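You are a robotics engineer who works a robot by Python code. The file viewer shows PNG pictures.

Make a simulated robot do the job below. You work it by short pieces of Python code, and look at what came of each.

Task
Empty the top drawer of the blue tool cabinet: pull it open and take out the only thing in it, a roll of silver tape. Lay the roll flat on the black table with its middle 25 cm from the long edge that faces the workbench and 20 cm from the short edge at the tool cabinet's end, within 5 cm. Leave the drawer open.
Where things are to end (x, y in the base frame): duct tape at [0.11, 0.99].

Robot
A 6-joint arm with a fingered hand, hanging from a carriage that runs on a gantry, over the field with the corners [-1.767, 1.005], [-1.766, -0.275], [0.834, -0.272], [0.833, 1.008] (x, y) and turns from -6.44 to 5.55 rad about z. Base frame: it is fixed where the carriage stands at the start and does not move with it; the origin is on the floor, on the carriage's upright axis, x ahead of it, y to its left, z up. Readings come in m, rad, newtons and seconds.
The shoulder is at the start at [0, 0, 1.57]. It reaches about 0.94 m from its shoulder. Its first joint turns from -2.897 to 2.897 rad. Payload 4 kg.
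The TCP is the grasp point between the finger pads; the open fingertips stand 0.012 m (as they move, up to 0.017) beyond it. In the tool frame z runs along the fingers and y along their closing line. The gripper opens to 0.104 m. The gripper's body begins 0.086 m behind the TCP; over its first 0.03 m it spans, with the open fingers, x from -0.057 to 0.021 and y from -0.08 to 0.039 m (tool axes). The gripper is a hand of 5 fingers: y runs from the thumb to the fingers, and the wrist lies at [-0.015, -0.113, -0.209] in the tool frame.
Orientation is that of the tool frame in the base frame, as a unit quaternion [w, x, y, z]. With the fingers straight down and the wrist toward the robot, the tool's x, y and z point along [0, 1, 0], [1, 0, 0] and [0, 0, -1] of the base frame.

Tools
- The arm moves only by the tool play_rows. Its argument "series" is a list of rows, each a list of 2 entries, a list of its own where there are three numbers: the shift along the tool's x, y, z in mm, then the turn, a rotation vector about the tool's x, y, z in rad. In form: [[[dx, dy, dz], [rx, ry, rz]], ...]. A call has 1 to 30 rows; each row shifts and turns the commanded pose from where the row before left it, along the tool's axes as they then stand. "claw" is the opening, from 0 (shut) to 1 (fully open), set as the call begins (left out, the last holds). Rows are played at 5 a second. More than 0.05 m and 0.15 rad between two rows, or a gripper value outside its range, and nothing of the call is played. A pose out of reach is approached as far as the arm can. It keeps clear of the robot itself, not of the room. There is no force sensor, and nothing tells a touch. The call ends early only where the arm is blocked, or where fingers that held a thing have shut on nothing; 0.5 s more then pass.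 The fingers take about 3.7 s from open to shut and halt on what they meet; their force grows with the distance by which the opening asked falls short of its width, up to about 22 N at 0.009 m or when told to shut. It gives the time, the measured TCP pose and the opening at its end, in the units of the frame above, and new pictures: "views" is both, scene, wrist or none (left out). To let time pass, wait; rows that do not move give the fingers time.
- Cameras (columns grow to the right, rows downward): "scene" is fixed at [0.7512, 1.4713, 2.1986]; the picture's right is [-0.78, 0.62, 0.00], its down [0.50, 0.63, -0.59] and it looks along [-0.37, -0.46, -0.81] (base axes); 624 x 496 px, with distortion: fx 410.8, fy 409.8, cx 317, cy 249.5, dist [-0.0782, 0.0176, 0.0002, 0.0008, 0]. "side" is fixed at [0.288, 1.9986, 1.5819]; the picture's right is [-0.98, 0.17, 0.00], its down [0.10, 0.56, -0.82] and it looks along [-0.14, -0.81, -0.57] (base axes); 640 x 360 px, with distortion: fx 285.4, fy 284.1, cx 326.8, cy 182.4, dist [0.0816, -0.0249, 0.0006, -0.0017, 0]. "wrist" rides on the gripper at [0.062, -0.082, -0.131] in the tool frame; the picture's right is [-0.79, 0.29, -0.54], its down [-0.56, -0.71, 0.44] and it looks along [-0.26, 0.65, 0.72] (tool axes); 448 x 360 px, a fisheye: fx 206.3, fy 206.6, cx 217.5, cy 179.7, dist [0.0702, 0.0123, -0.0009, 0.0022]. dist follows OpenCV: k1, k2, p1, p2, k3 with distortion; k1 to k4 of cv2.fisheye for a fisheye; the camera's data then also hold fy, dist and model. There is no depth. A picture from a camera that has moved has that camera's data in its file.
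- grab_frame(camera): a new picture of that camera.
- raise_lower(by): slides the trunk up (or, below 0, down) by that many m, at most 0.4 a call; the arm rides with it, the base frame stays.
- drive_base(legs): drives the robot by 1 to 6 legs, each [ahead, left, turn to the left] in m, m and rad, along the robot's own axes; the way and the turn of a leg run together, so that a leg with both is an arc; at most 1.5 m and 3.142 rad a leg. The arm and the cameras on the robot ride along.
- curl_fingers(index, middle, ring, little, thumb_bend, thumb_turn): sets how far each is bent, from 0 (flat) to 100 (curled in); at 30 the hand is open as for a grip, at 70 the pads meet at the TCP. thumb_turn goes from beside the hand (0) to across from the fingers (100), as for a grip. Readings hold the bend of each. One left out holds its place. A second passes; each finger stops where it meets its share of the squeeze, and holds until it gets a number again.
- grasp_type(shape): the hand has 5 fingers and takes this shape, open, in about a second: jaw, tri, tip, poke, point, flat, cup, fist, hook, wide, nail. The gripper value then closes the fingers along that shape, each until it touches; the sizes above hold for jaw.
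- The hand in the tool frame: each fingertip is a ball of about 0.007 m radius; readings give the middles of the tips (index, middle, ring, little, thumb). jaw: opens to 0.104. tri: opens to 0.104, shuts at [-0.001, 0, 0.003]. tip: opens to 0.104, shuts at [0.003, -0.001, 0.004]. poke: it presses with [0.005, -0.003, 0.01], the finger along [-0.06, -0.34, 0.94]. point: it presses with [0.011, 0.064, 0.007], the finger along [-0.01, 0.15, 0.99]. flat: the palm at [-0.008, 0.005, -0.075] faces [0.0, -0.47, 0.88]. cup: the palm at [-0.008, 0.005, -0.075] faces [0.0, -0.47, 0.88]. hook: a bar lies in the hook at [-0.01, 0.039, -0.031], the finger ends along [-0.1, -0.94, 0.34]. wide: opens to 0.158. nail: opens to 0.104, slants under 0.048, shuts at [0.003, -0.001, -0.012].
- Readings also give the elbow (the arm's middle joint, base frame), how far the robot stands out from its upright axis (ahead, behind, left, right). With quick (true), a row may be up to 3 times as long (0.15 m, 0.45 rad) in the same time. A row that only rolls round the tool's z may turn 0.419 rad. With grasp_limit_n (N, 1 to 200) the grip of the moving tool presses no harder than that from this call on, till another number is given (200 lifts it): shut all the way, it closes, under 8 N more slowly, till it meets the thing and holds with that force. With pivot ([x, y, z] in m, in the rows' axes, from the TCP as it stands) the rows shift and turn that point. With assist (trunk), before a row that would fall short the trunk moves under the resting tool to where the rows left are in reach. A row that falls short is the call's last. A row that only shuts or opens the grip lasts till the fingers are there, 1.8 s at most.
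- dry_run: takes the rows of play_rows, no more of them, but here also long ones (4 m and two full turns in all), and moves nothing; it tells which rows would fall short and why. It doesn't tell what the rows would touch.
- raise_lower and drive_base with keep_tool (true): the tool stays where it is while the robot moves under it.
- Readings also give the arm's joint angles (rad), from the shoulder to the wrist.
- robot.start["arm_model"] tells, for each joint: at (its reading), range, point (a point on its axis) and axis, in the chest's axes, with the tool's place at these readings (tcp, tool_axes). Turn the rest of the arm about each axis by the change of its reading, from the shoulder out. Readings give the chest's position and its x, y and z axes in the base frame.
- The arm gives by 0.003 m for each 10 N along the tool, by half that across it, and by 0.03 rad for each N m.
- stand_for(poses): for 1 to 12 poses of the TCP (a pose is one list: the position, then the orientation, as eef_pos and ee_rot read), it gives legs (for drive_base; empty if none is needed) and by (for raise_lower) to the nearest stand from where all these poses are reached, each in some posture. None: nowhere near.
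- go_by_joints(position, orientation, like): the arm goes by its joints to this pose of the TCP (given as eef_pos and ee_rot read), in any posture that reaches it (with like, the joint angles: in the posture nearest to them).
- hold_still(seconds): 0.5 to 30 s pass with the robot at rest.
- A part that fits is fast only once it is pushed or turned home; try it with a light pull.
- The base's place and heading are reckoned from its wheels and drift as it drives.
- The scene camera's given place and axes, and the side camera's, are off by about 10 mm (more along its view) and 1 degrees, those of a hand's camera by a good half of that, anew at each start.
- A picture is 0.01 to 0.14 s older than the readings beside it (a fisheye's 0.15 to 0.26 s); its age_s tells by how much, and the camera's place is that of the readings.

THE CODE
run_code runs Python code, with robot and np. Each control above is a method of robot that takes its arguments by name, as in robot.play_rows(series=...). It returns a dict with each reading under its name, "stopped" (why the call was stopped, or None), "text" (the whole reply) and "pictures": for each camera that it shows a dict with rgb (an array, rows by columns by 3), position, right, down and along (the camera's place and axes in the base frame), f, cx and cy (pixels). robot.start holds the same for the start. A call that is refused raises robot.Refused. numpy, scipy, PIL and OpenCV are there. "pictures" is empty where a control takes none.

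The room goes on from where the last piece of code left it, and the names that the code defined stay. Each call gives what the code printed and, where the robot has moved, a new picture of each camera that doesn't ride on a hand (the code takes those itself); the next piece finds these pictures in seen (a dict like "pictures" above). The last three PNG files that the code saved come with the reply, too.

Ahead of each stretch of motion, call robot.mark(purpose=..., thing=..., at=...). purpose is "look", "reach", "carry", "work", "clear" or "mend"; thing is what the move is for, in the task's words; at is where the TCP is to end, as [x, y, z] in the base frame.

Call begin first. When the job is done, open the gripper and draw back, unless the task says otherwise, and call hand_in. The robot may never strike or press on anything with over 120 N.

Request:
begin()

```text
The code runs in /workdir/runs/start0.
time_s: 0.0
eef_pos: [0.4434, -0.1864, 1.0753]
ee_rot: [0.0, 0.707, 0.708, 0.0]
finger_gap: 0.1038
shape: jaw
bend: [30.0, 30.0, 30.0, 30.0, 30.0, 98.0]
fingertips: [[0.0107, 0.0581, 0.003], [-0.0098, 0.0586, 0.0044], [-0.0314, 0.0591, -0.0001], [-0.0545, 0.0554, -0.0173], [-0.0001, -0.0594, 0.0028]]
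joint angles: [0.749, 0.236, 0.0, 1.752, -1.382, -1.14, 0.724]
elbow: [0.0923, -0.0845, 1.2132]
trunk travel left (down, up): [-0.52, 0.078]
robot x, y, heading: [0.0008, 0.0013, -0.003]
stands out: [0.518, 0.1, 0.1, 0.31]
chest position: [-0.0011, 0.0004, 1.57]
chest axes: [[1.0, 0.0, 0.0], [0.0, 1.0, 0.0], [0.0, 0.0, 1.0]]
at 0 s; pictures: scene, side
```

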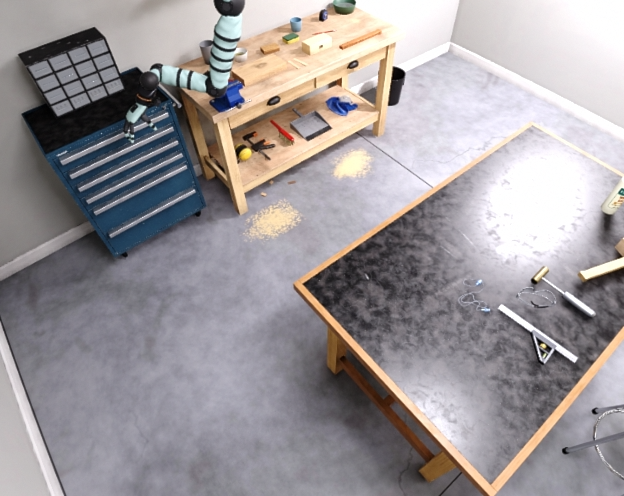

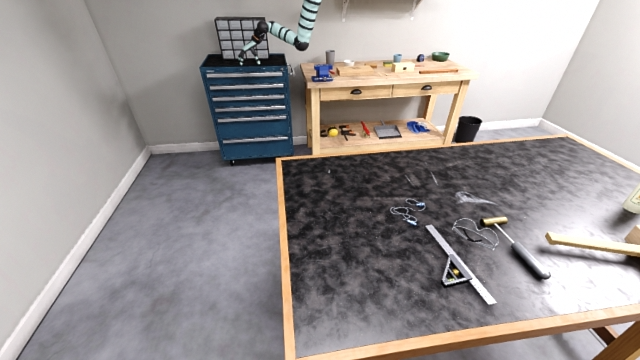

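```python
import numpy as np, cv2, json
from PIL import Image
s=robot.start
for k,v in s.items():
    if k not in('pictures',): print(k,':',v)
for c,p in s['pictures'].items():
    print(c,{k:(v if k!='rgb' else v.shape) for k,v in p.items()})
w=robot.grab_frame(camera='wrist')
print(w['text'])
wp=w['pictures']['wrist']
print({k:(v if k!='rgb' else v.shape) for k,v in wp.items()})
def crop(p,box,sc,name):
    im=Image.fromarray(p['rgb']).crop(box); im=im.resize((int(im.width*sc),int(im.height*sc)),Image.BICUBIC); im.save(name)
crop(s['pictures']['scene'],(0,0,260,280),4,'a.png')
crop(s['pictures']['side'],(180,0,340,180),6,'b.png')
crop(wp,(0,0,448,360),2,'c.png')
```

```text
stopped : None
text : time_s: 0.0
eef_pos: [0.4434, -0.1864, 1.0753]
ee_rot: [0.0, 0.707, 0.708, 0.0]
finger_gap: 0.1038
shape: jaw
bend: [30.0, 30.0, 30.0, 30.0, 30.0, 98.0]
fingertips: [[0.0107, 0.0581, 0.003], [-0.0098, 0.0586, 0.0044], [-0.0314, 0.0591, -0.0001], [-0.0545, 0.0554, -0.0173], [-0.0001, -0.0594, 0.0028]]
joint angles: [0.749, 0.236, 0.0, 1.752, -1.382, -1.14, 0.724]
elbow: [0.0923, -0.0845, 1.2132]
trunk travel left (down, up): [-0.52, 0.078]
robot x, y, heading: [0.0008, 0.0013, -0.003]
stands out: [0.518, 0.1, 0.1, 0.31]
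chest position: [-0.0011, 0.0004, 1.57]
chest axes: [[1.0, 0.0, 0.0], [0.0, 1.0, 0.0], [0.0, 0.0, 1.0]]
time_s : 0.0
eef_pos : [0.4434, -0.1864, 1.0753]
ee_rot : [0.0, 0.707, 0.708, 0.0]
finger_gap : 0.1038
shape : jaw
bend : [30.0, 30.0, 30.0, 30.0, 30.0, 98.0]
fingertips : [[0.0107, 0.0581, 0.003], [-0.0098, 0.0586, 0.0044], [-0.0314, 0.0591, -0.0001], [-0.0545, 0.0554, -0.0173], [-0.0001, -0.0594, 0.0028]]
joint angles : [0.749, 0.236, 0.0, 1.752, -1.382, -1.14, 0.724]
elbow : [0.0923, -0.0845, 1.2132]
trunk travel left (down, up) : [-0.52, 0.078]
robot x, y, heading : [0.0008, 0.0013, -0.003]
stands out : [0.518, 0.1, 0.1, 0.31]
chest position : [-0.0011, 0.0004, 1.57]
chest axes : [[1.0, 0.0, 0.0], [0.0, 1.0, 0.0], [0.0, 0.0, 1.0]]
arm_model : {'at': [0.74892, 0.23614, 0.0, 1.75301, -1.38195, -1.14057, 0.72484], 'range': [[-2.86234, 2.86234], [-1.15192, 2.16421], [0.0, 0.0], [0.03491, 2.56563], [-1.46608, 1.46608], [-2.00713, 2.00713], [-3.00197, 3.00197]], 'point': [[0.0, 0.0, 0.1028], [0.0, 0.0, 0.0], [0.0193, -0.018, -0.1096], [0.0911, -0.0847, -0.3567], [0.2669, -0.2481, -0.291], [0.329, -0.201, -0.2851], [0.3711, -0.201, -0.341]], 'axis': [[0.0, 0.0, -1.0], [-0.6808, -0.7325, 0.0], [0.0, 0.0, 0.0], [-0.6808, -0.7325, 0.0], [0.2976, -0.2766, -0.9138], [0.5296, -0.7486, 0.399], [0.6018, 0.0, -0.7987]], 'slides': [False, False, False, False, False, False, False], 'tcp': [0.4425, -0.186, -0.4943], 'tool_axes': [[0.0, 1.0, 0.0], [1.0, 0.0, 0.0], [0.0, 0.0, -1.0]]}
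scene {'position': array([0.7512, 1.4713, 2.1986]), 'right': array([-0.7835,  0.6214,  0.    ]), 'down': array([ 0.5012,  0.6319, -0.5912]), 'along': array([-0.3674, -0.4632, -0.8065]), 'f': 410.8, 'cx': 317.0, 'cy': 249.5, 'fy': 409.8, 'dist': array([-0.0782,  0.0176,  0.0002,  0.0008,  0.    ]), 'model': 'radial', 'age_s': 0.094, 'rgb': (496, 624, 3)}
wrist {'position': array([ 0.3607, -0.1239,  1.2057]), 'right': array([ 0.2888, -0.7879,  0.5438]), 'down': array([-0.7046, -0.5595, -0.4364]), 'along': array([ 0.6481, -0.2571, -0.7168]), 'f': 206.3, 'cx': 217.5, 'cy': 179.7, 'fy': 206.6, 'dist': array([ 0.0702,  0.0123, -0.0009,  0.0022]), 'model': 'fisheye', 'age_s': 0.192, 'rgb': (360, 448, 3)}
side {'position': array([0.288 , 1.9986, 1.5819]), 'right': array([-0.9847,  0.1745,  0.    ]), 'down': array([ 0.0998,  0.5633, -0.8202]), 'along': array([-0.1431, -0.8076, -0.5721]), 'f': 285.4, 'cx': 326.8, 'cy': 182.4, 'fy': 284.1, 'dist': array([ 0.0816, -0.0249,  0.0006, -0.0017,  0.    ]), 'model': 'radial', 'age_s': 0.067, 'rgb': (360, 640, 3)}
taken
{'position': array([ 0.3607, -0.1239,  1.2057]), 'right': array([ 0.2888, -0.7879,  0.5438]), 'down': array([-0.7046, -0.5595, -0.4364]), 'along': array([ 0.6481, -0.2571, -0.7168]), 'f': 206.3, 'cx': 217.5, 'cy': 179.7, 'fy': 206.6, 'dist': array([ 0.0702,  0.0123, -0.0009,  0.0022]), 'model': 'fisheye', 'age_s': 0.192, 'rgb': (360, 448, 3)}
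at 0 s; pictures: a.png, b.png, c.png
```

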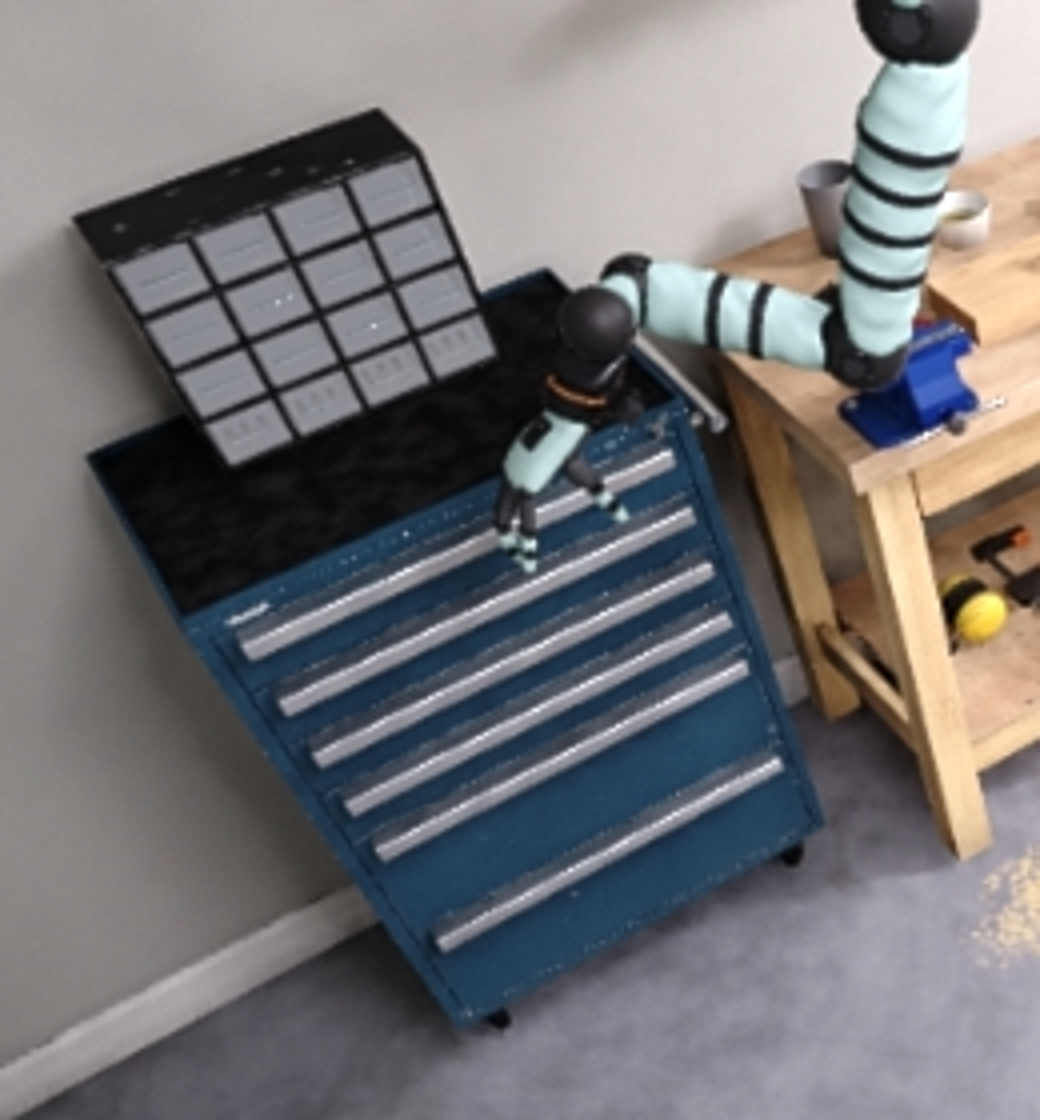

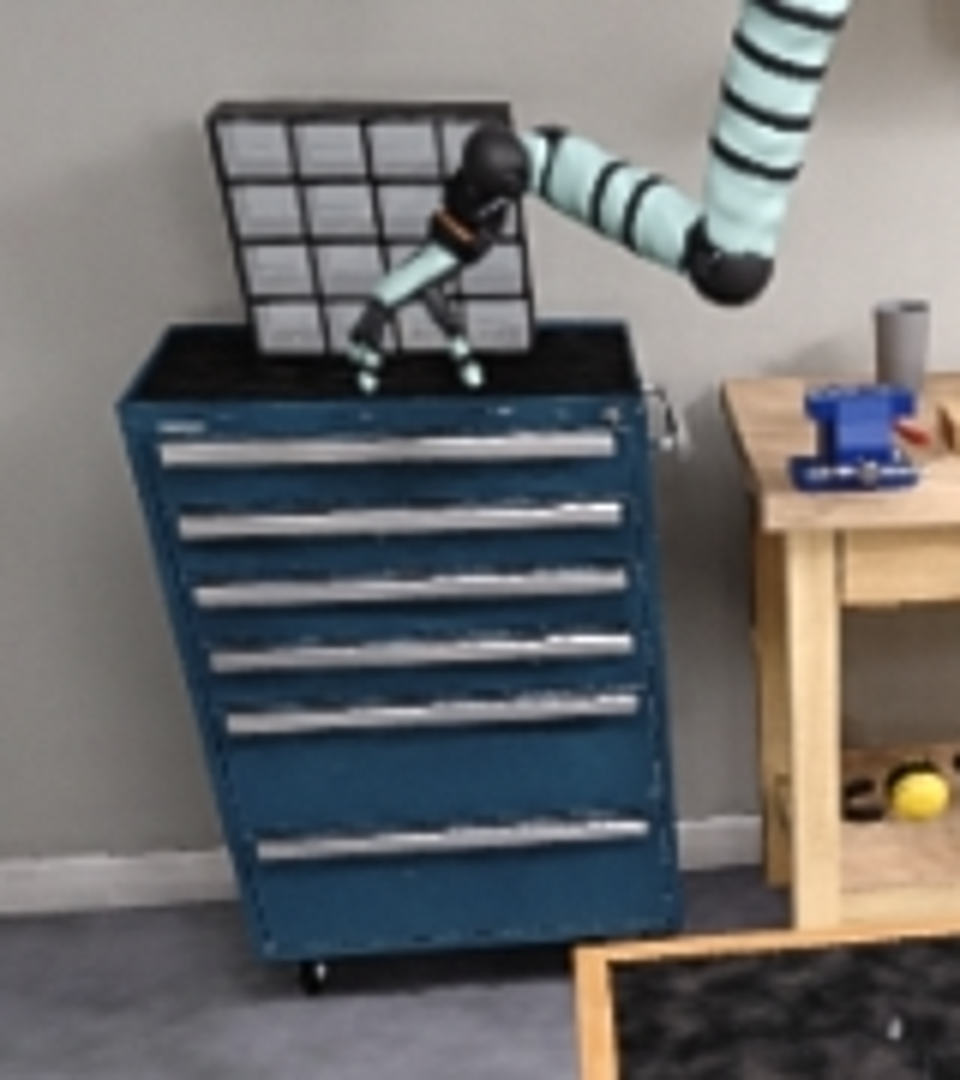

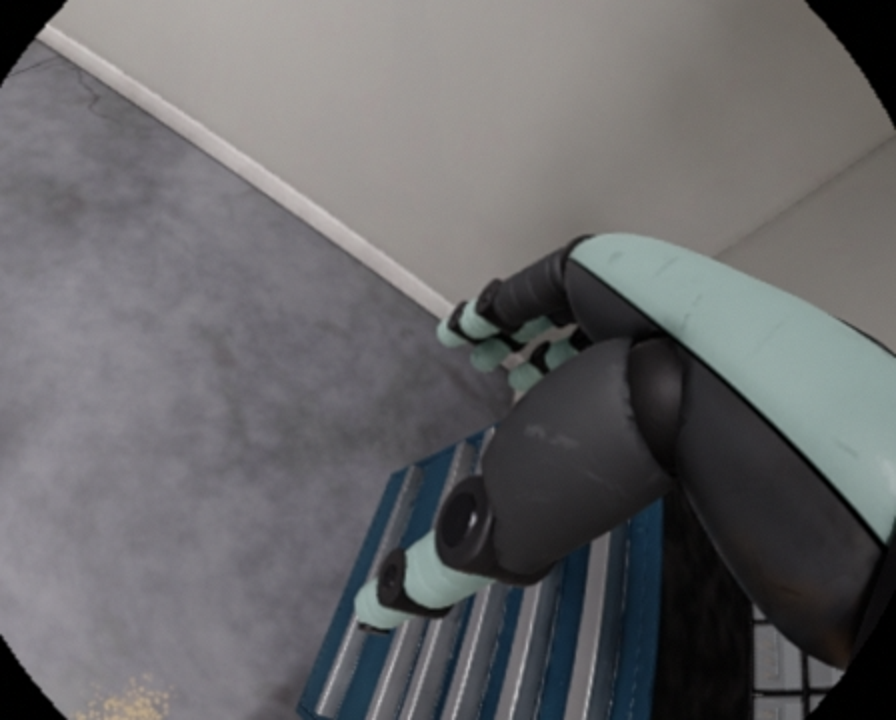

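```python
from scipy.spatial.transform import Rotation as Rot
np.set_printoptions(precision=4,suppress=True)
def KD(p):
    return np.array([[p['f'],0,p['cx']],[0,p['fy'],p['cy']],[0,0,1.]]), np.array(p['dist'],float)
def CR(p): return np.array([p['right'],p['down'],p['along']]).T
def ray(p,uv):
    K,D=KD(p); uv=np.array(uv,float).reshape(-1,1,2)
    if p['model']=='fisheye': n=cv2.fisheye.undistortPoints(uv,K,D[:4])
    else: n=cv2.undistortPointsIter(uv,K,D,None,None,(3,100,1e-9))
    d=CR(p)@np.array([n[0,0,0],n[0,0,1],1.]); return np.array(p['position']),d/np.linalg.norm(d)
def proj(p,X):
    K,D=KD(p); X=np.array(X,float).reshape(-1,3); c=(X-p['position'])@CR(p)
    if p['model']=='fisheye':
        r=np.hypot(c[:,0],c[:,1]); th=np.arctan2(r,c[:,2]); td=th*(1+D[0]*th**2+D[1]*th**4+D[2]*th**6+D[3]*th**8)
        return np.c_[p['f']*td*c[:,0]/r+p['cx'],p['fy']*td*c[:,1]/r+p['cy']]
    return cv2.projectPoints(c,np.zeros(3),np.zeros(3),K,D)[0][:,0]
def tri(*obs):
    A=np.zeros((3,3));b=np.zeros(3);rs=[]
    for p,uv in obs:
        o,d=ray(p,uv);M=np.eye(3)-np.outer(d,d);A+=M;b+=M@o;rs.append((o,M))
    X=np.linalg.solve(A,b);return X,[round(float(np.linalg.norm(M@(X-o))),4) for o,M in rs]
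def onplane(p,uv,ax,val):
    o,d=ray(p,uv);return o+d*(val-o[ax])/d[ax]
sc0=s['pictures']['scene'];sd0=s['pictures']['side'];w0=wp
A=lambda x,y:(x/4-.5,y/4-.5)
B=lambda x,y:(180+x/6-.5,y/6-.5)
pts={'top FL':(A(186,620),B(118,404)),'top FR':(A(684,400),B(645,396)),'top BL':(A(87,455),B(168,325)),'top BR':(A(549,268),B(627,321)),
'h1L':(A(247,650),B(162,455)),'h1R':(A(673,460),B(614,444)),'h2L':(A(284,706),B(180,528)),'h2R':(A(694,514),B(621,515)),
'h6L':(A(441,943),B(258,851)),'h6R':(A(780,763),B(647,827)),'botL':(A(460,1030),B(260,960)),
'thumb':(A(622,515),B(473,379)),
'tabcorner':((294,284),(276,157.5)),'tabcorner2':((532,122.5),(566,133.5))}
for k,(a,b) in pts.items(): print(k,*tri((sc0,a),(sd0,b)))
def RR(q): return Rot.from_quat([q[1],q[2],q[3],q[0]]).as_matrix()
R0=RR(s['ee_rot']);tips=np.array(s['eef_pos'])+np.array(s['fingertips'])@R0.T
print(tips)
print((proj(sc0,tips)+.5)*4); print((proj(sd0,tips)+.5-[180,0])*6); print((proj(w0,tips)+.5)*2)
print((proj(sc0,s['elbow'])+.5)*4,(proj(sd0,s['elbow'])+.5-[180,0])*6)
crop(sc0,(40,130,120,210),12,'a.png')
crop(sc0,(130,80,210,160),12,'b.png')
crop(w0,(130,190,350,360),5,'c.png')
```

```text
top FL [ 0.8223 -0.3387  1.0537] [0.0161, 0.0161]
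top FR [ 0.1948 -0.3881  1.0334] [0.0188, 0.0188]
top BL [ 0.8263 -0.7353  1.0625] [0.023, 0.023]
top BR [ 0.198  -0.7957  1.0426] [0.0241, 0.0241]
h1L [ 0.7848 -0.3258  0.9974] [0.0162, 0.0162]
h1R [ 0.2413 -0.3532  0.9848] [0.0188, 0.0188]
h2L [ 0.784  -0.3238  0.9109] [0.0155, 0.0155]
h2R [ 0.2384 -0.3581  0.8953] [0.016, 0.016]
h6L [ 0.7804 -0.3099  0.4711] [0.0131, 0.0131]
h6R [ 0.2408 -0.3393  0.4509] [0.0137, 0.0137]
botL [ 0.8207 -0.3266  0.2863] [0.0169, 0.0169]
thumb [ 0.3908 -0.0799  1.1287] [0.0136, 0.0136]
tabcorner [0.3219 0.7962 0.9021] [0.0035, 0.0035]
tabcorner2 [-1.2644  0.7658  0.878 ] [0.0061, 0.0061]
[[ 0.5015 -0.1756  1.0723]
 [ 0.502  -0.1961  1.0709]
 [ 0.5025 -0.2177  1.0754]
 [ 0.4989 -0.2408  1.0926]
 [ 0.384  -0.1866  1.0725]]
[[516.4721 545.8198]
 [509.3959 538.0172]
 [500.1424 525.5427]
 [489.8833 501.6727]
 [610.3427 498.2835]]
[[373.2561 421.5386]
 [374.0336 418.4039]
 [373.914  409.7427]
 [375.5547 389.2777]
 [477.7397 416.0781]]
[[454.2456 335.5713]
 [484.5243 359.7281]
 [521.6984 378.7432]
 [576.3218 395.1009]
 [387.3456 589.6945]]
[[856.7574 330.8962]] [[728.3824 294.3307]]
at 0 s; pictures: a.png, b.png, c.png
```

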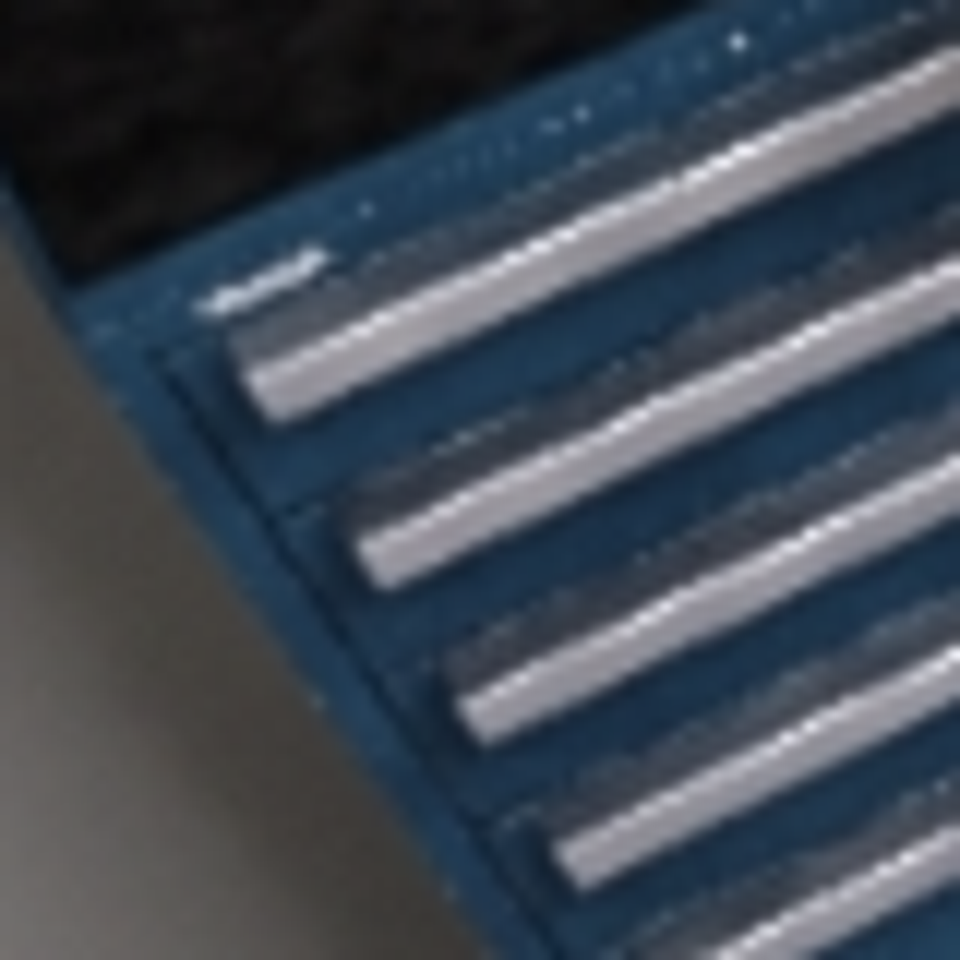

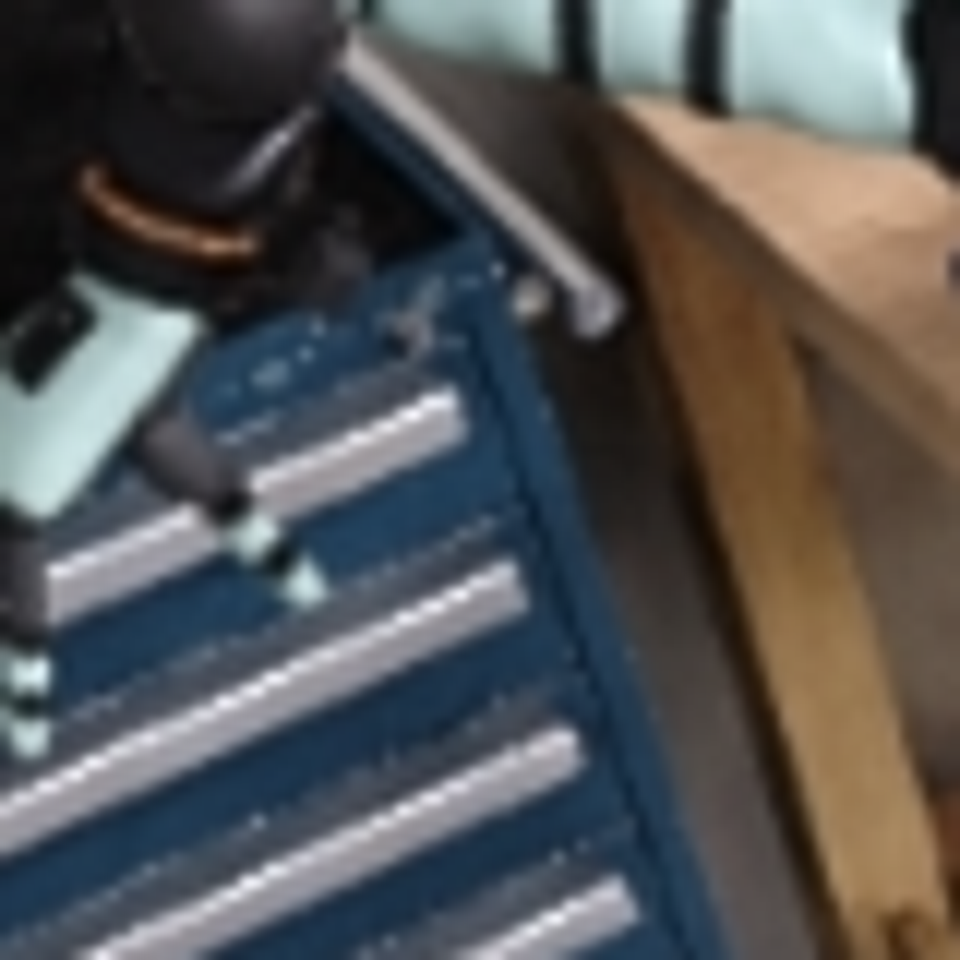

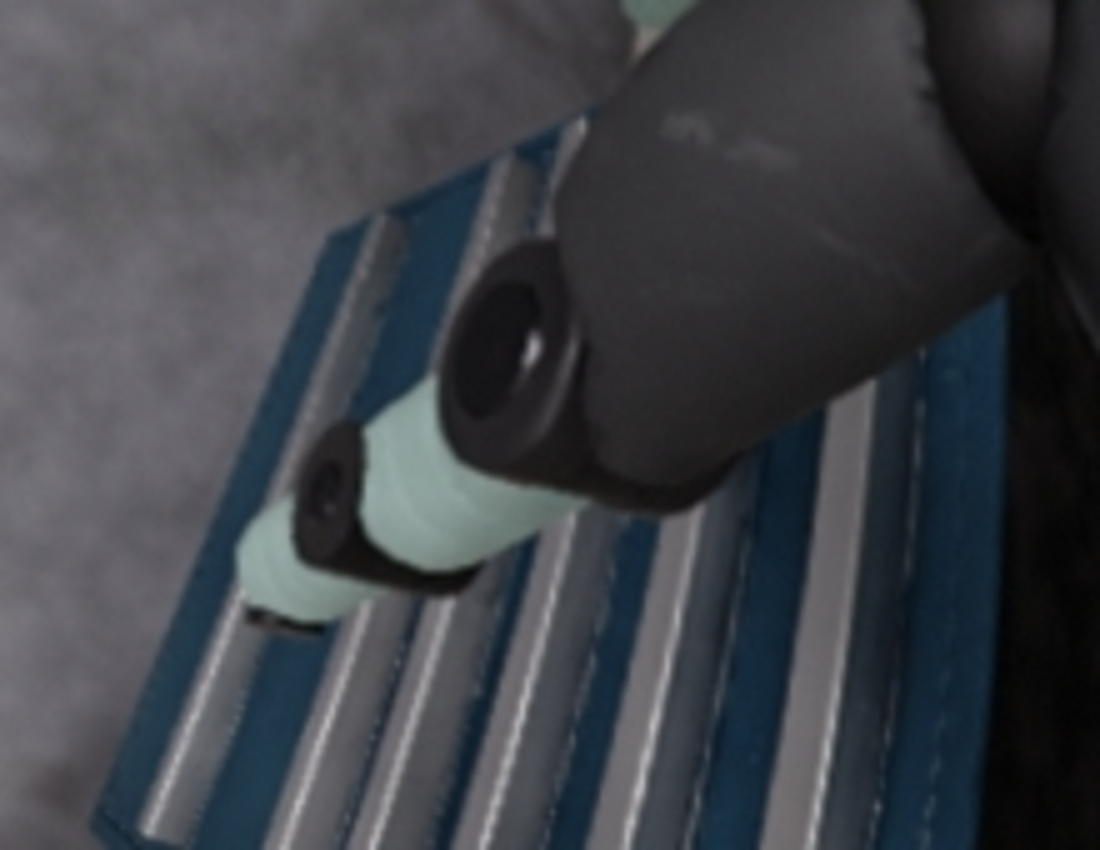

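```python
from PIL import ImageDraw
def zoom(p,box,sc,pts=None,gam=1.0,grid=10):
    a=p['rgb'].astype(float)/255; a=(a**gam*255).astype(np.uint8)
    im=Image.fromarray(a).crop(box); im=im.resize((int(im.width*sc),int(im.height*sc)),Image.BICUBIC)
    d=ImageDraw.Draw(im)
    if grid:
        for x in range(int(np.ceil(box[0]/grid))*grid,box[2],grid):
            X=(x+.5-box[0])*sc; d.line([X,0,X,6],fill=(255,255,0)); d.text((X+2,6),str(x),fill=(255,255,0))
            for y in range(int(np.ceil(box[1]/grid))*grid,box[3],grid):
                Y=(y+.5-box[1])*sc; d.ellipse([X-1,Y-1,X+1,Y+1],fill=(255,255,0))
        for y in range(int(np.ceil(box[1]/grid))*grid,box[3],grid):
            Y=(y+.5-box[1])*sc; d.line([0,Y,6,Y],fill=(255,255,0)); d.text((8,Y-4),str(y),fill=(255,255,0))
    if pts is not None:
        for u,v in pts:
            X=(u+.5-box[0])*sc;Y=(v+.5-box[1])*sc; d.ellipse([X-2,Y-2,X+2,Y+2],fill=(255,0,0))
    return im
zoom(sc0,(110,60,230,160),9,gam=.7).save('a.png')
zoom(sd0,(195,10,315,100),9,gam=.7).save('b.png')
zoom(w0,(200,140,310,220),9,gam=.7,pts=proj(w0,tips)).save('c.png')
```

```text
at 0 s; pictures: a.png, b.png, c.png
```

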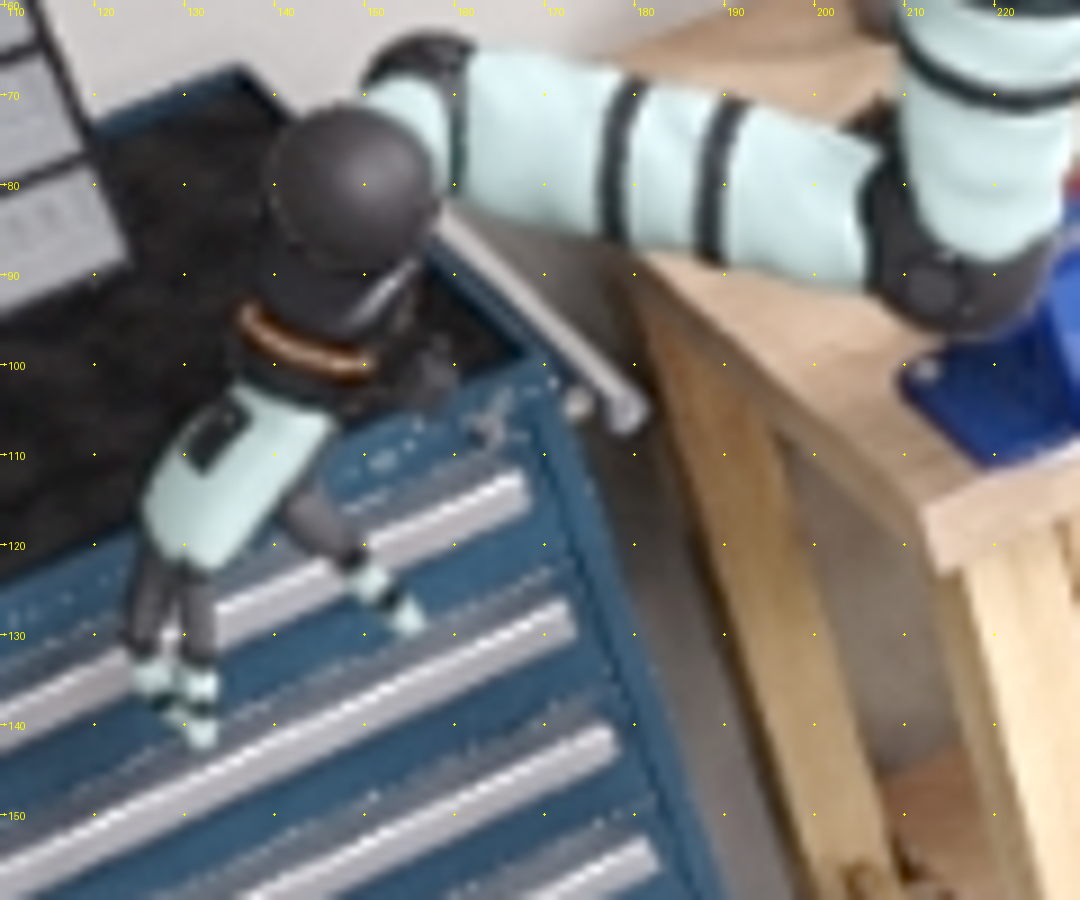

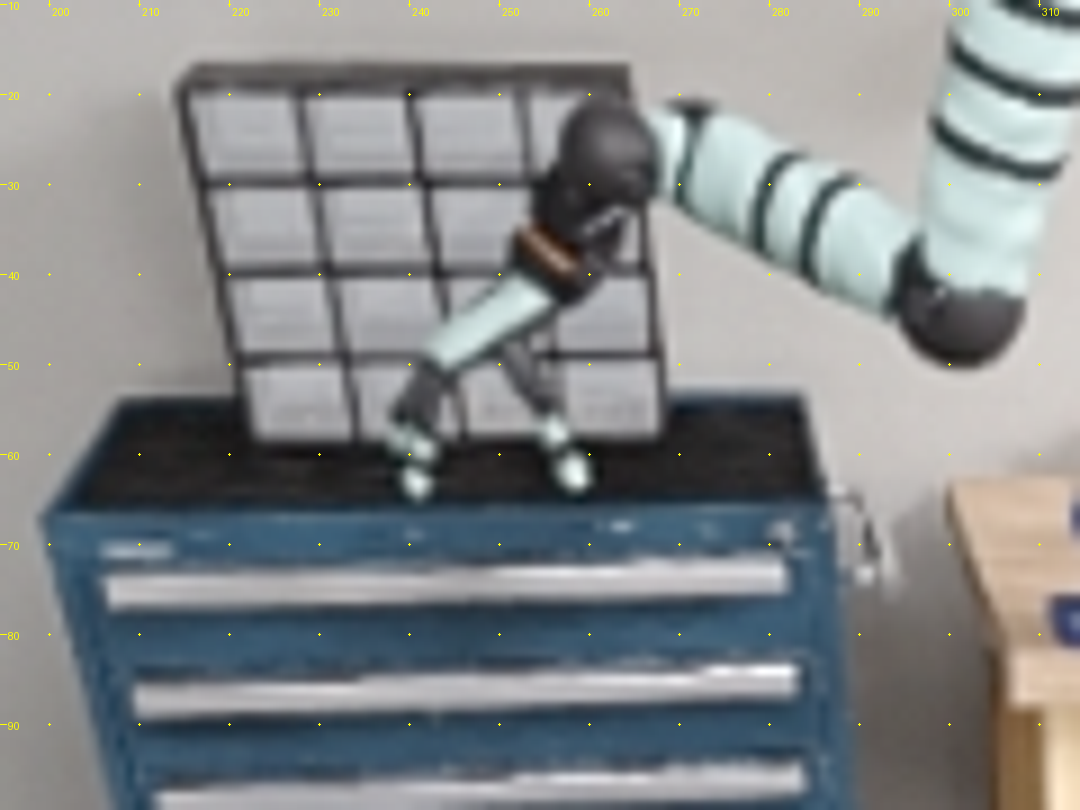

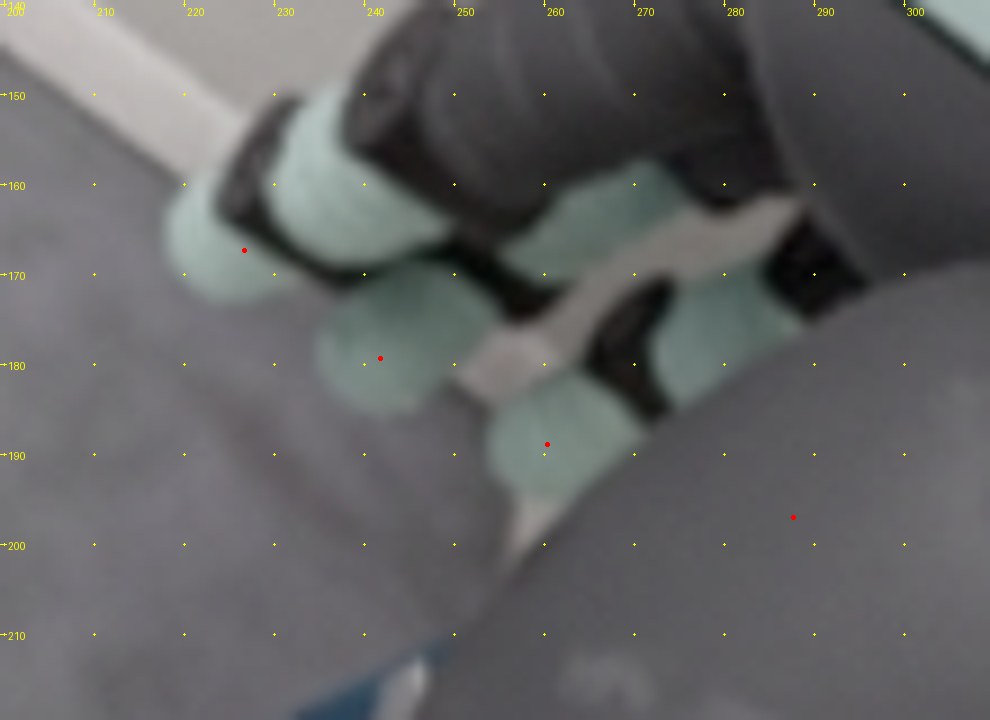

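```python
def sheet(items,name,cols=3,half=15,sc=11,gam=.8):
    ims=[zoom(p,(int(u)-half,int(v)-half,int(u)+half,int(v)+half),sc,gam=gam,grid=5) for p,(u,v) in items]
    W=ims[0].width+4; rows=(len(ims)+cols-1)//cols
    S=Image.new('RGB',(W*cols,W*rows))
    for i,im in enumerate(ims): S.paste(im,((i%cols)*W,(i//cols)*W))
    S.save(name)
sheet([(sc0,x) for x in [(296,284),(532,124),(490,482),(215,118),(400,32),(452,48),(46,155),(116,254),(204,206)]],'a.png')
sheet([(sd0,x) for x in [(277,158),(566,135),(288,345),(307,85),(478,76),(541,121),(150,150),(223,160),(457,62)]],'b.png')
sheet([(w0,x) for x in [(200,235),(232,221),(158,345)]]+[(sc0,x) for x in [(110,236),(195,191),(62,163)]]+[(sd0,x) for x in [(223,141),(287,138),(218,120)]],'c.png')
```

```text
at 0 s; pictures: a.png, b.png, c.png
```

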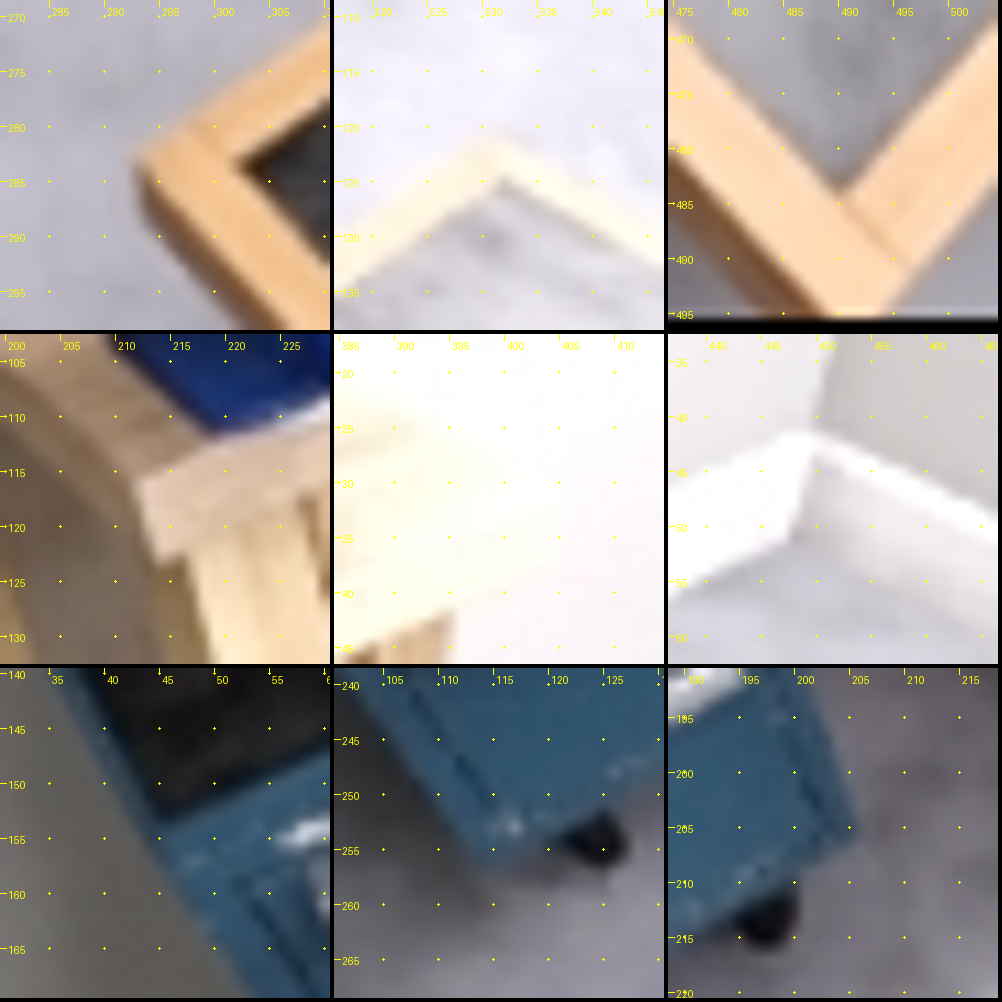

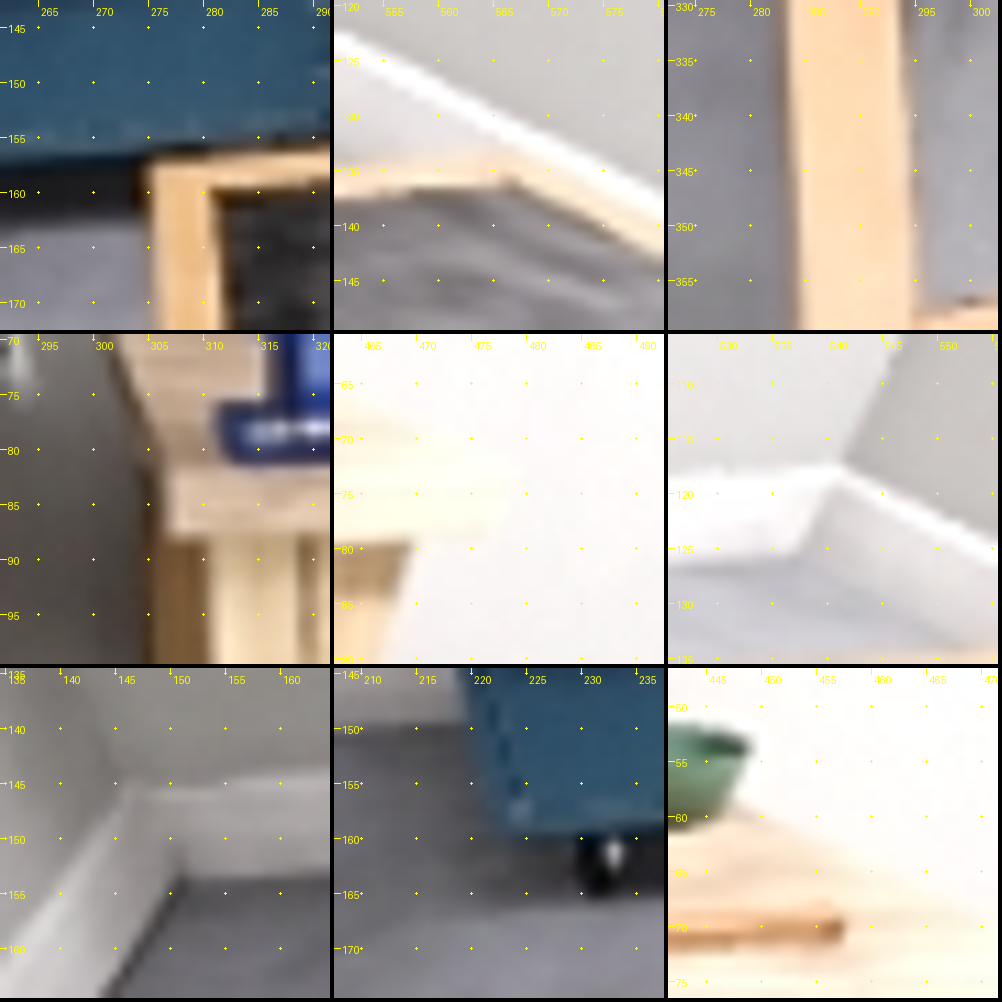

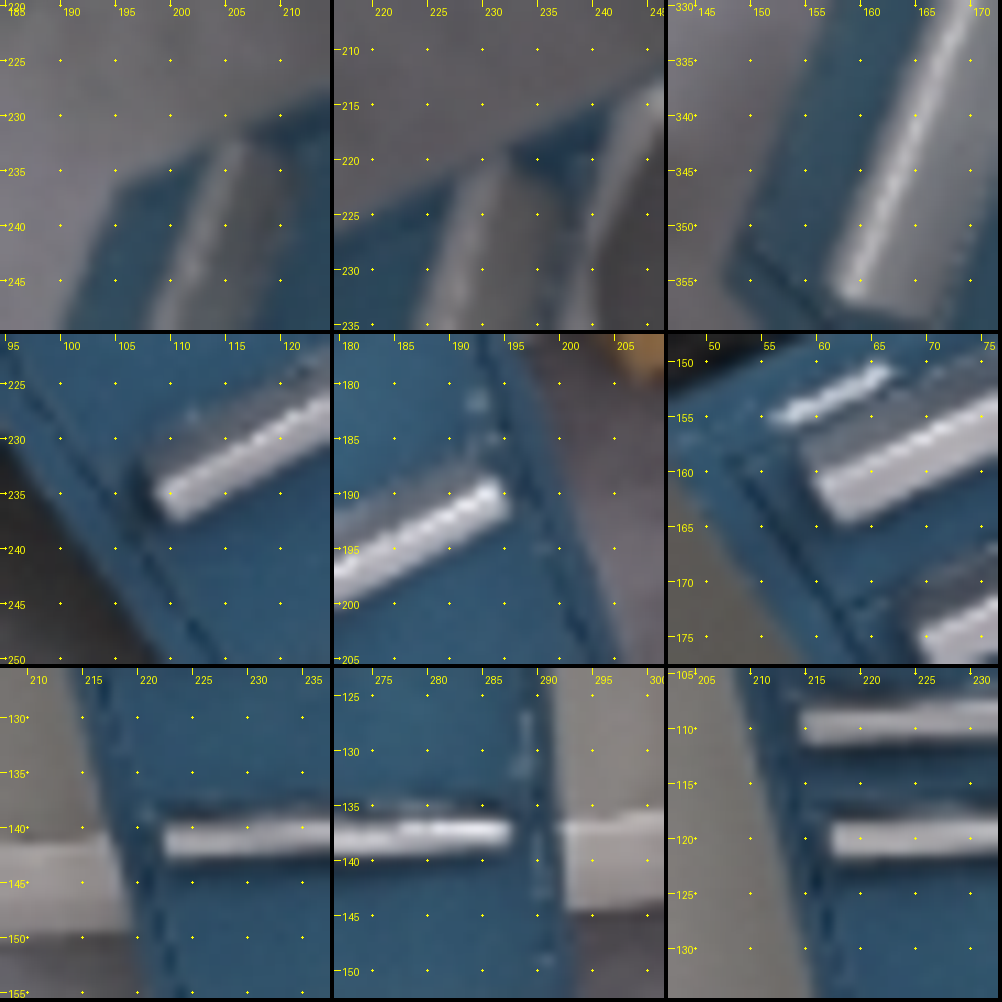

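```python
from scipy.optimize import least_squares
def adj(p,d):
    q=dict(p); C=CR(p); U,_,Vt=np.linalg.svd(C); C=U@Vt
    q['position']=np.array(p['position'])+C@np.array(d[3:6]); C2=C@Rot.from_rotvec(d[:3]).as_matrix()
    q['right'],q['down'],q['along']=C2.T; return q
P0=dict(cx=.5,cy=-.5,yaw=0.,W=.65,Dp=.43,zt=1.0,zb=.1,hw=.57,hy=.03,h1t=.95,hh=.025,h2t=.85,h5t=.55,h6t=.35,
 tx=.3,ty=.76,tz=.85,tyaw=0.,tL=1.6,tW=.95,rim=.03,bx=0,by=-.3,bz=.85,bt=.05,rx=-2.4,ry=-1.,rx2=1.6,ryaw=0.)
names=list(P0)
def cab(m,a,b,z):
    c,s_=np.cos(m['yaw']),np.sin(m['yaw']); return np.array([m['cx']+c*a-s_*b,m['cy']+s_*a+c*b,z])
def tab(m,a,b):
    c,s_=np.cos(m['tyaw']),np.sin(m['tyaw']); return np.array([m['tx']+c*a-s_*b,m['ty']+s_*a+c*b,m['tz']])
wristpt=np.array(s['eef_pos'])+R0@np.array([-.015,-.113,-.209])
def linres(p,uv,X1,X2):
    o,d=ray(p,uv); n=np.cross(X1-o,X2-o); n/=np.linalg.norm(n); return [float(n@d)*p['f']]
Wc=lambda x,y:(130+x/5-.5,190+y/5-.5)
def obs0(m,S,D,Wr):
    W=m['W']/2;h=m['hw']/2;hy=m['hy'];r=m['rim']
    O=[(S,(131.9,141.2),tips[0]),(S,(155.1,128.6),tips[4]),(S,(148.6,80.2),wristpt),
       (D,(240.9,63.6),tips[0]),(D,(258.6,62.8),tips[4]),(D,(262.2,26.2),wristpt),(D,(301.3,43.0),s['elbow']),
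       (S,(44.5,155),cab(m,W,0,m['zt'])),(D,(199,66.7),cab(m,W,0,m['zt'])),
       (S,(170,98.7),cab(m,-W,0,m['zt'])),(D,(286.8,65.2),cab(m,-W,0,m['zt'])),
       (S,(136.4,66.5),cab(m,-W,-m['Dp'],m['zt'])),(D,(283.8,53.2),cab(m,-W,-m['Dp'],m['zt'])),
       (S,A(86,454),cab(m,W,-m['Dp'],m['zt'])),(D,(207.6,53.7),cab(m,W,-m['Dp'],m['zt'])),
       (S,(114.2,257.3),cab(m,W,0,m['zb'])),(D,(222.7,159.7),cab(m,W,0,m['zb'])),(Wr,(195,236.3),cab(m,W,0,m['zb'])),
       (S,(206,206),cab(m,-W,0,m['zb'])),(Wr,(147.3,355.3),cab(m,-W,0,m['zb'])),
       (S,(59.8,161),cab(m,h,hy,m['h1t'])),(S,(62.2,165),cab(m,h,hy,m['h1t']-m['hh'])),
       (S,(167.2,112),cab(m,-h,hy,m['h1t'])),(S,(168.5,115.8),cab(m,-h,hy,m['h1t']-m['hh'])),
       (D,(206,73.5),cab(m,h,hy,m['h1t'])),(D,(206.8,77.4),cab(m,h,hy,m['h1t']-m['hh'])),
       (D,(281.6,71.6),cab(m,-h,hy,m['h1t'])),(D,(281.9,75.3),cab(m,-h,hy,m['h1t']-m['hh'])),
       (S,(69,174.7),cab(m,h,hy,m['h2t'])),(S,(172.3,126.2),cab(m,-h,hy,m['h2t'])),(D,(209.3,85.6),cab(m,h,hy,m['h2t'])),(D,(283,83.3),cab(m,-h,hy,m['h2t'])),
       (S,(108.6,234.7),cab(m,h,hy,m['h6t'])),(S,(194.3,188.8),cab(m,-h,hy,m['h6t'])),(D,(222.4,140),cab(m,h,hy,m['h6t'])),(D,(287.5,136.3),cab(m,-h,hy,m['h6t'])),
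       (Wr,(206.3,232.3),cab(m,h,hy,m['h6t'])),(Wr,(158.8,356.8),cab(m,-h,hy,m['h6t'])),
       (Wr,(231.5,219.8),cab(m,h,hy,m['h5t'])),(D,(217.3,118.4),cab(m,h,hy,m['h5t'])),
       (S,(301.8,283.3),tab(m,0,0)),(D,(280.8,159.8),tab(m,0,0)),(S,(292.8,283),tab(m,r,-r)),(D,(274.8,157.3),tab(m,r,-r)),
       (S,(531.7,124.3),tab(m,-m['tL'],0)),(D,(566.7,135.6),tab(m,-m['tL'],0)),(S,(490,484),tab(m,0,m['tW'])),(D,(295.2,357.8),tab(m,0,m['tW'])),
       (S,(212.3,116),[m['bx'],m['by'],m['bz']]),(D,(306.3,82),[m['bx'],m['by'],m['bz']]),(S,(214,123.4),[m['bx'],m['by'],m['bz']-m['bt']]),(D,(306.9,88),[m['bx'],m['by'],m['bz']-m['bt']]),
       (S,(447.5,51.2),[m['rx'],m['ry'],0]),(D,(537.2,125.6),[m['rx'],m['ry'],0]),
       (D,(151,153.6),[m['rx2'],m['ry']+(m['rx2']-m['rx'])*m['ryaw'],0])]
    r_=[]
    for p,uv,X in O: r_+=list((proj(p,X)[0]-uv)/.5)
    L=lambda y,z:(cab(m,-1,y,z),cab(m,1,y,z))
    for uv,l in [(Wc(818,840),L(hy,m['h1t'])),(Wc(869,420),L(hy,m['h1t'])),(Wc(759,840),L(hy,m['h1t']-m['hh'])),(Wc(826,420),L(hy,m['h1t']-m['hh'])),
                 (Wc(629,840),L(hy,m['h2t'])),(Wc(693,530),L(hy,m['h2t']))]:
        r_+=[x/1. for x in linres(Wr,uv,*l)]
    return r_
def wtips(Wr):
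    r_=[]
    for uv,X in [((225.5,165.8),tips[0]),((242,178.5),tips[1]),((260.5,188.3),tips[2])]: r_+=list((proj(Wr,X)[0]-uv)/1.)
    return r_
def prior(x):
    return list(x[:18]/np.array([.015]*3+[.01,.01,.015]+[.015]*3+[.01,.01,.015]+[.008]*3+[.005]*3))
def f(x):
    m=dict(zip(names,x[18:]));Wr=adj(w0,x[12:18])
    return np.array(obs0(m,adj(sc0,x[:6]),adj(sd0,x[6:12]),Wr)+wtips(Wr)+prior(x))
r=least_squares(f,np.r_[np.zeros(18),list(P0.values())],loss='soft_l1')
cov=np.linalg.inv(r.jac.T@r.jac);sd=np.sqrt(np.diag(cov))
print(r.x[:18].reshape(3,6));M=dict(zip(names,r.x[18:]));X0=r.x.copy()
for n,v,e in zip(names,r.x[18:],sd[18:]): print(n,round(v,4),round(e,4))
print(np.round(r.fun,1))
```

```text
[[ 0.0013 -0.008   0.0184 -0.0054 -0.0024 -0.0018]
 [-0.0151  0.0006 -0.0092  0.0037 -0.0032  0.0102]
 [-0.0041  0.0009  0.0024  0.0007  0.0001  0.0053]]
cx 0.5152 0.002
cy -0.5158 0.0063
yaw 0.0003 0.0047
W 0.6748 0.004
Dp 0.4512 0.0061
zt 0.9735 0.0034
zb 0.1327 0.0079
hw 0.5814 0.0032
hy 0.0342 0.004
h1t 0.9325 0.003
hh 0.0258 0.002
h2t 0.8395 0.0033
h5t 0.5601 0.0048
h6t 0.3539 0.0055
tx 0.2962 0.0039
ty 0.7695 0.0064
tz 0.8501 0.0057
tyaw 0.0007 0.004
tL 1.5603 0.0107
tW 0.8997 0.0058
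rim 0.0249 0.0017
bx 0.0366 0.0037
by -0.3508 0.0089
bz 0.8846 0.0057
bt 0.0477 0.0037
rx -2.9492 0.0152
ry -0.966 0.0183
rx2 1.6415 0.008
ryaw -0.0031 0.0055
[-0.3 -0.6 -0.6 -0.   0.7  0.6  0.2  0.   0.1  0.1  0.3  2.3 -0.5 -0.9
 -1.   0.1 -0.2  0.3  0.1  0.3  0.  -0.  -0.1 -0.3  0.  -0.7 -0.1  0.6
  0.3  0.1  0.7 -1.  -0.4 -0.1 -0.4  1.4  0.  -0.4 -0.3 -0.1  0.  -0.5
  0.4 -0.5 -0.  -0.5  0.2  0.1  0.  -0.   0.1 -0.9  0.2  0.4  0.2 -0.4
  0.   0.2 -0.2  0.  -0.5  0.2 -0.5  0.4  0.5  0.2  0.1  0.3 -0.2  0.5
 -0.4 -0.3  0.3 -0.6  0.4  0.1  0.4 -0.  -0.3  0.7 -0.3  0.5 -0.6 -0.2
 -0.4 -0.4  0.7  0.5  0.   0.5  0.2  0.1  0.6 -0.1 -0.  -0.2 -0.4  0.4
  0.9 -0.4 -0.1  0.2  0.2 -0.3  0.  -0.  -0.   0.  -0.   0.   0.6 -0.
  0.2  0.7 -0.1 -0.5  0.5  0.2 -0.5 -0.1  0.1 -0.2  0.1 -0.5  1.2 -0.5
 -0.2 -0.1 -1.   0.  -0.6  0.4 -0.3  0.7 -0.5  0.1  0.3  0.1  0.   1.1]
at 0 s; pictures: none, as the robot has not moved
```

```python
S0=adj(sc0,X0[:6]);D0=adj(sd0,X0[6:12]);W0=adj(w0,X0[12:18])
def allrays(p):
    H,W=p['rgb'].shape[:2];uu,vv=np.meshgrid(np.arange(W),np.arange(H));uv=np.c_[uu.ravel(),vv.ravel()].astype(float).reshape(-1,1,2)
    K,D=KD(p)
    n=cv2.fisheye.undistortPoints(uv,K,D[:4]) if p['model']=='fisheye' else cv2.undistortPointsIter(uv,K,D,None,None,(3,50,1e-9))
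    return np.c_[n[:,0],np.ones(len(n))]@CR(p).T
def profile(p,xr,yp,zr,n=900,sig=.0008):
    d=allrays(p);o=p['position'];t=(yp-o[1])/d[:,1];X=o+d*t[:,None]
    ok=(t>0)&(X[:,0]>xr[0])&(X[:,0]<xr[1])&(X[:,2]>zr[0]-.01)&(X[:,2]<zr[1]+.01)
    z=X[ok,2];c=p['rgb'].reshape(-1,3)[ok].astype(float);zs=np.linspace(zr[1],zr[0],n)
    w=np.exp(-.5*((zs[:,None]-z[None])/sig)**2)+1e-30
    return zs,(w@c)/w.sum(1)[:,None]
def profimg(lst,yp,zr,name):
    im=Image.new('RGB',(60+220*len(lst),900));d=ImageDraw.Draw(im)
    for i,(p,xr) in enumerate(lst):
        zs,c=profile(p,xr,yp,zr); c=(c/255)**.7*255
        im.paste(Image.fromarray(np.repeat(c[:,None,:],210,1).astype(np.uint8)),(60+220*i,0))
    for z in np.arange(np.ceil(zr[0]*100)/100,zr[1],.01):
        Y=(zr[1]-z)/(zr[1]-zr[0])*899;d.line([45,Y,66,Y],fill=(255,255,0));d.text((5,Y-5),'%.2f'%z,fill=(255,255,0))
    im.save(name)
profimg([(D0,(.3,.7)),(S0,(.52,.72)),(W0,(.37,.44))],M['cy'],(.75,1.0),'a.png')
for p in (D0,S0,W0): print(p['position'],(p['position'][2]-.92)/(p['position'][1]-M['cy']))
zoom(w0,(230,250,350,360),9,gam=.6).save('b.png')
zoom(w0,(140,310,230,360),12,gam=.6).save('c.png')
```

```text
[0.2826 1.9892 1.5787] 0.26294884546753344
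[0.7549 1.4673 2.2015] 0.6461982617749923
[ 0.3643 -0.1258  1.2022] 0.7237958182968246
at 0 s; pictures: a.png, b.png, c.png
```

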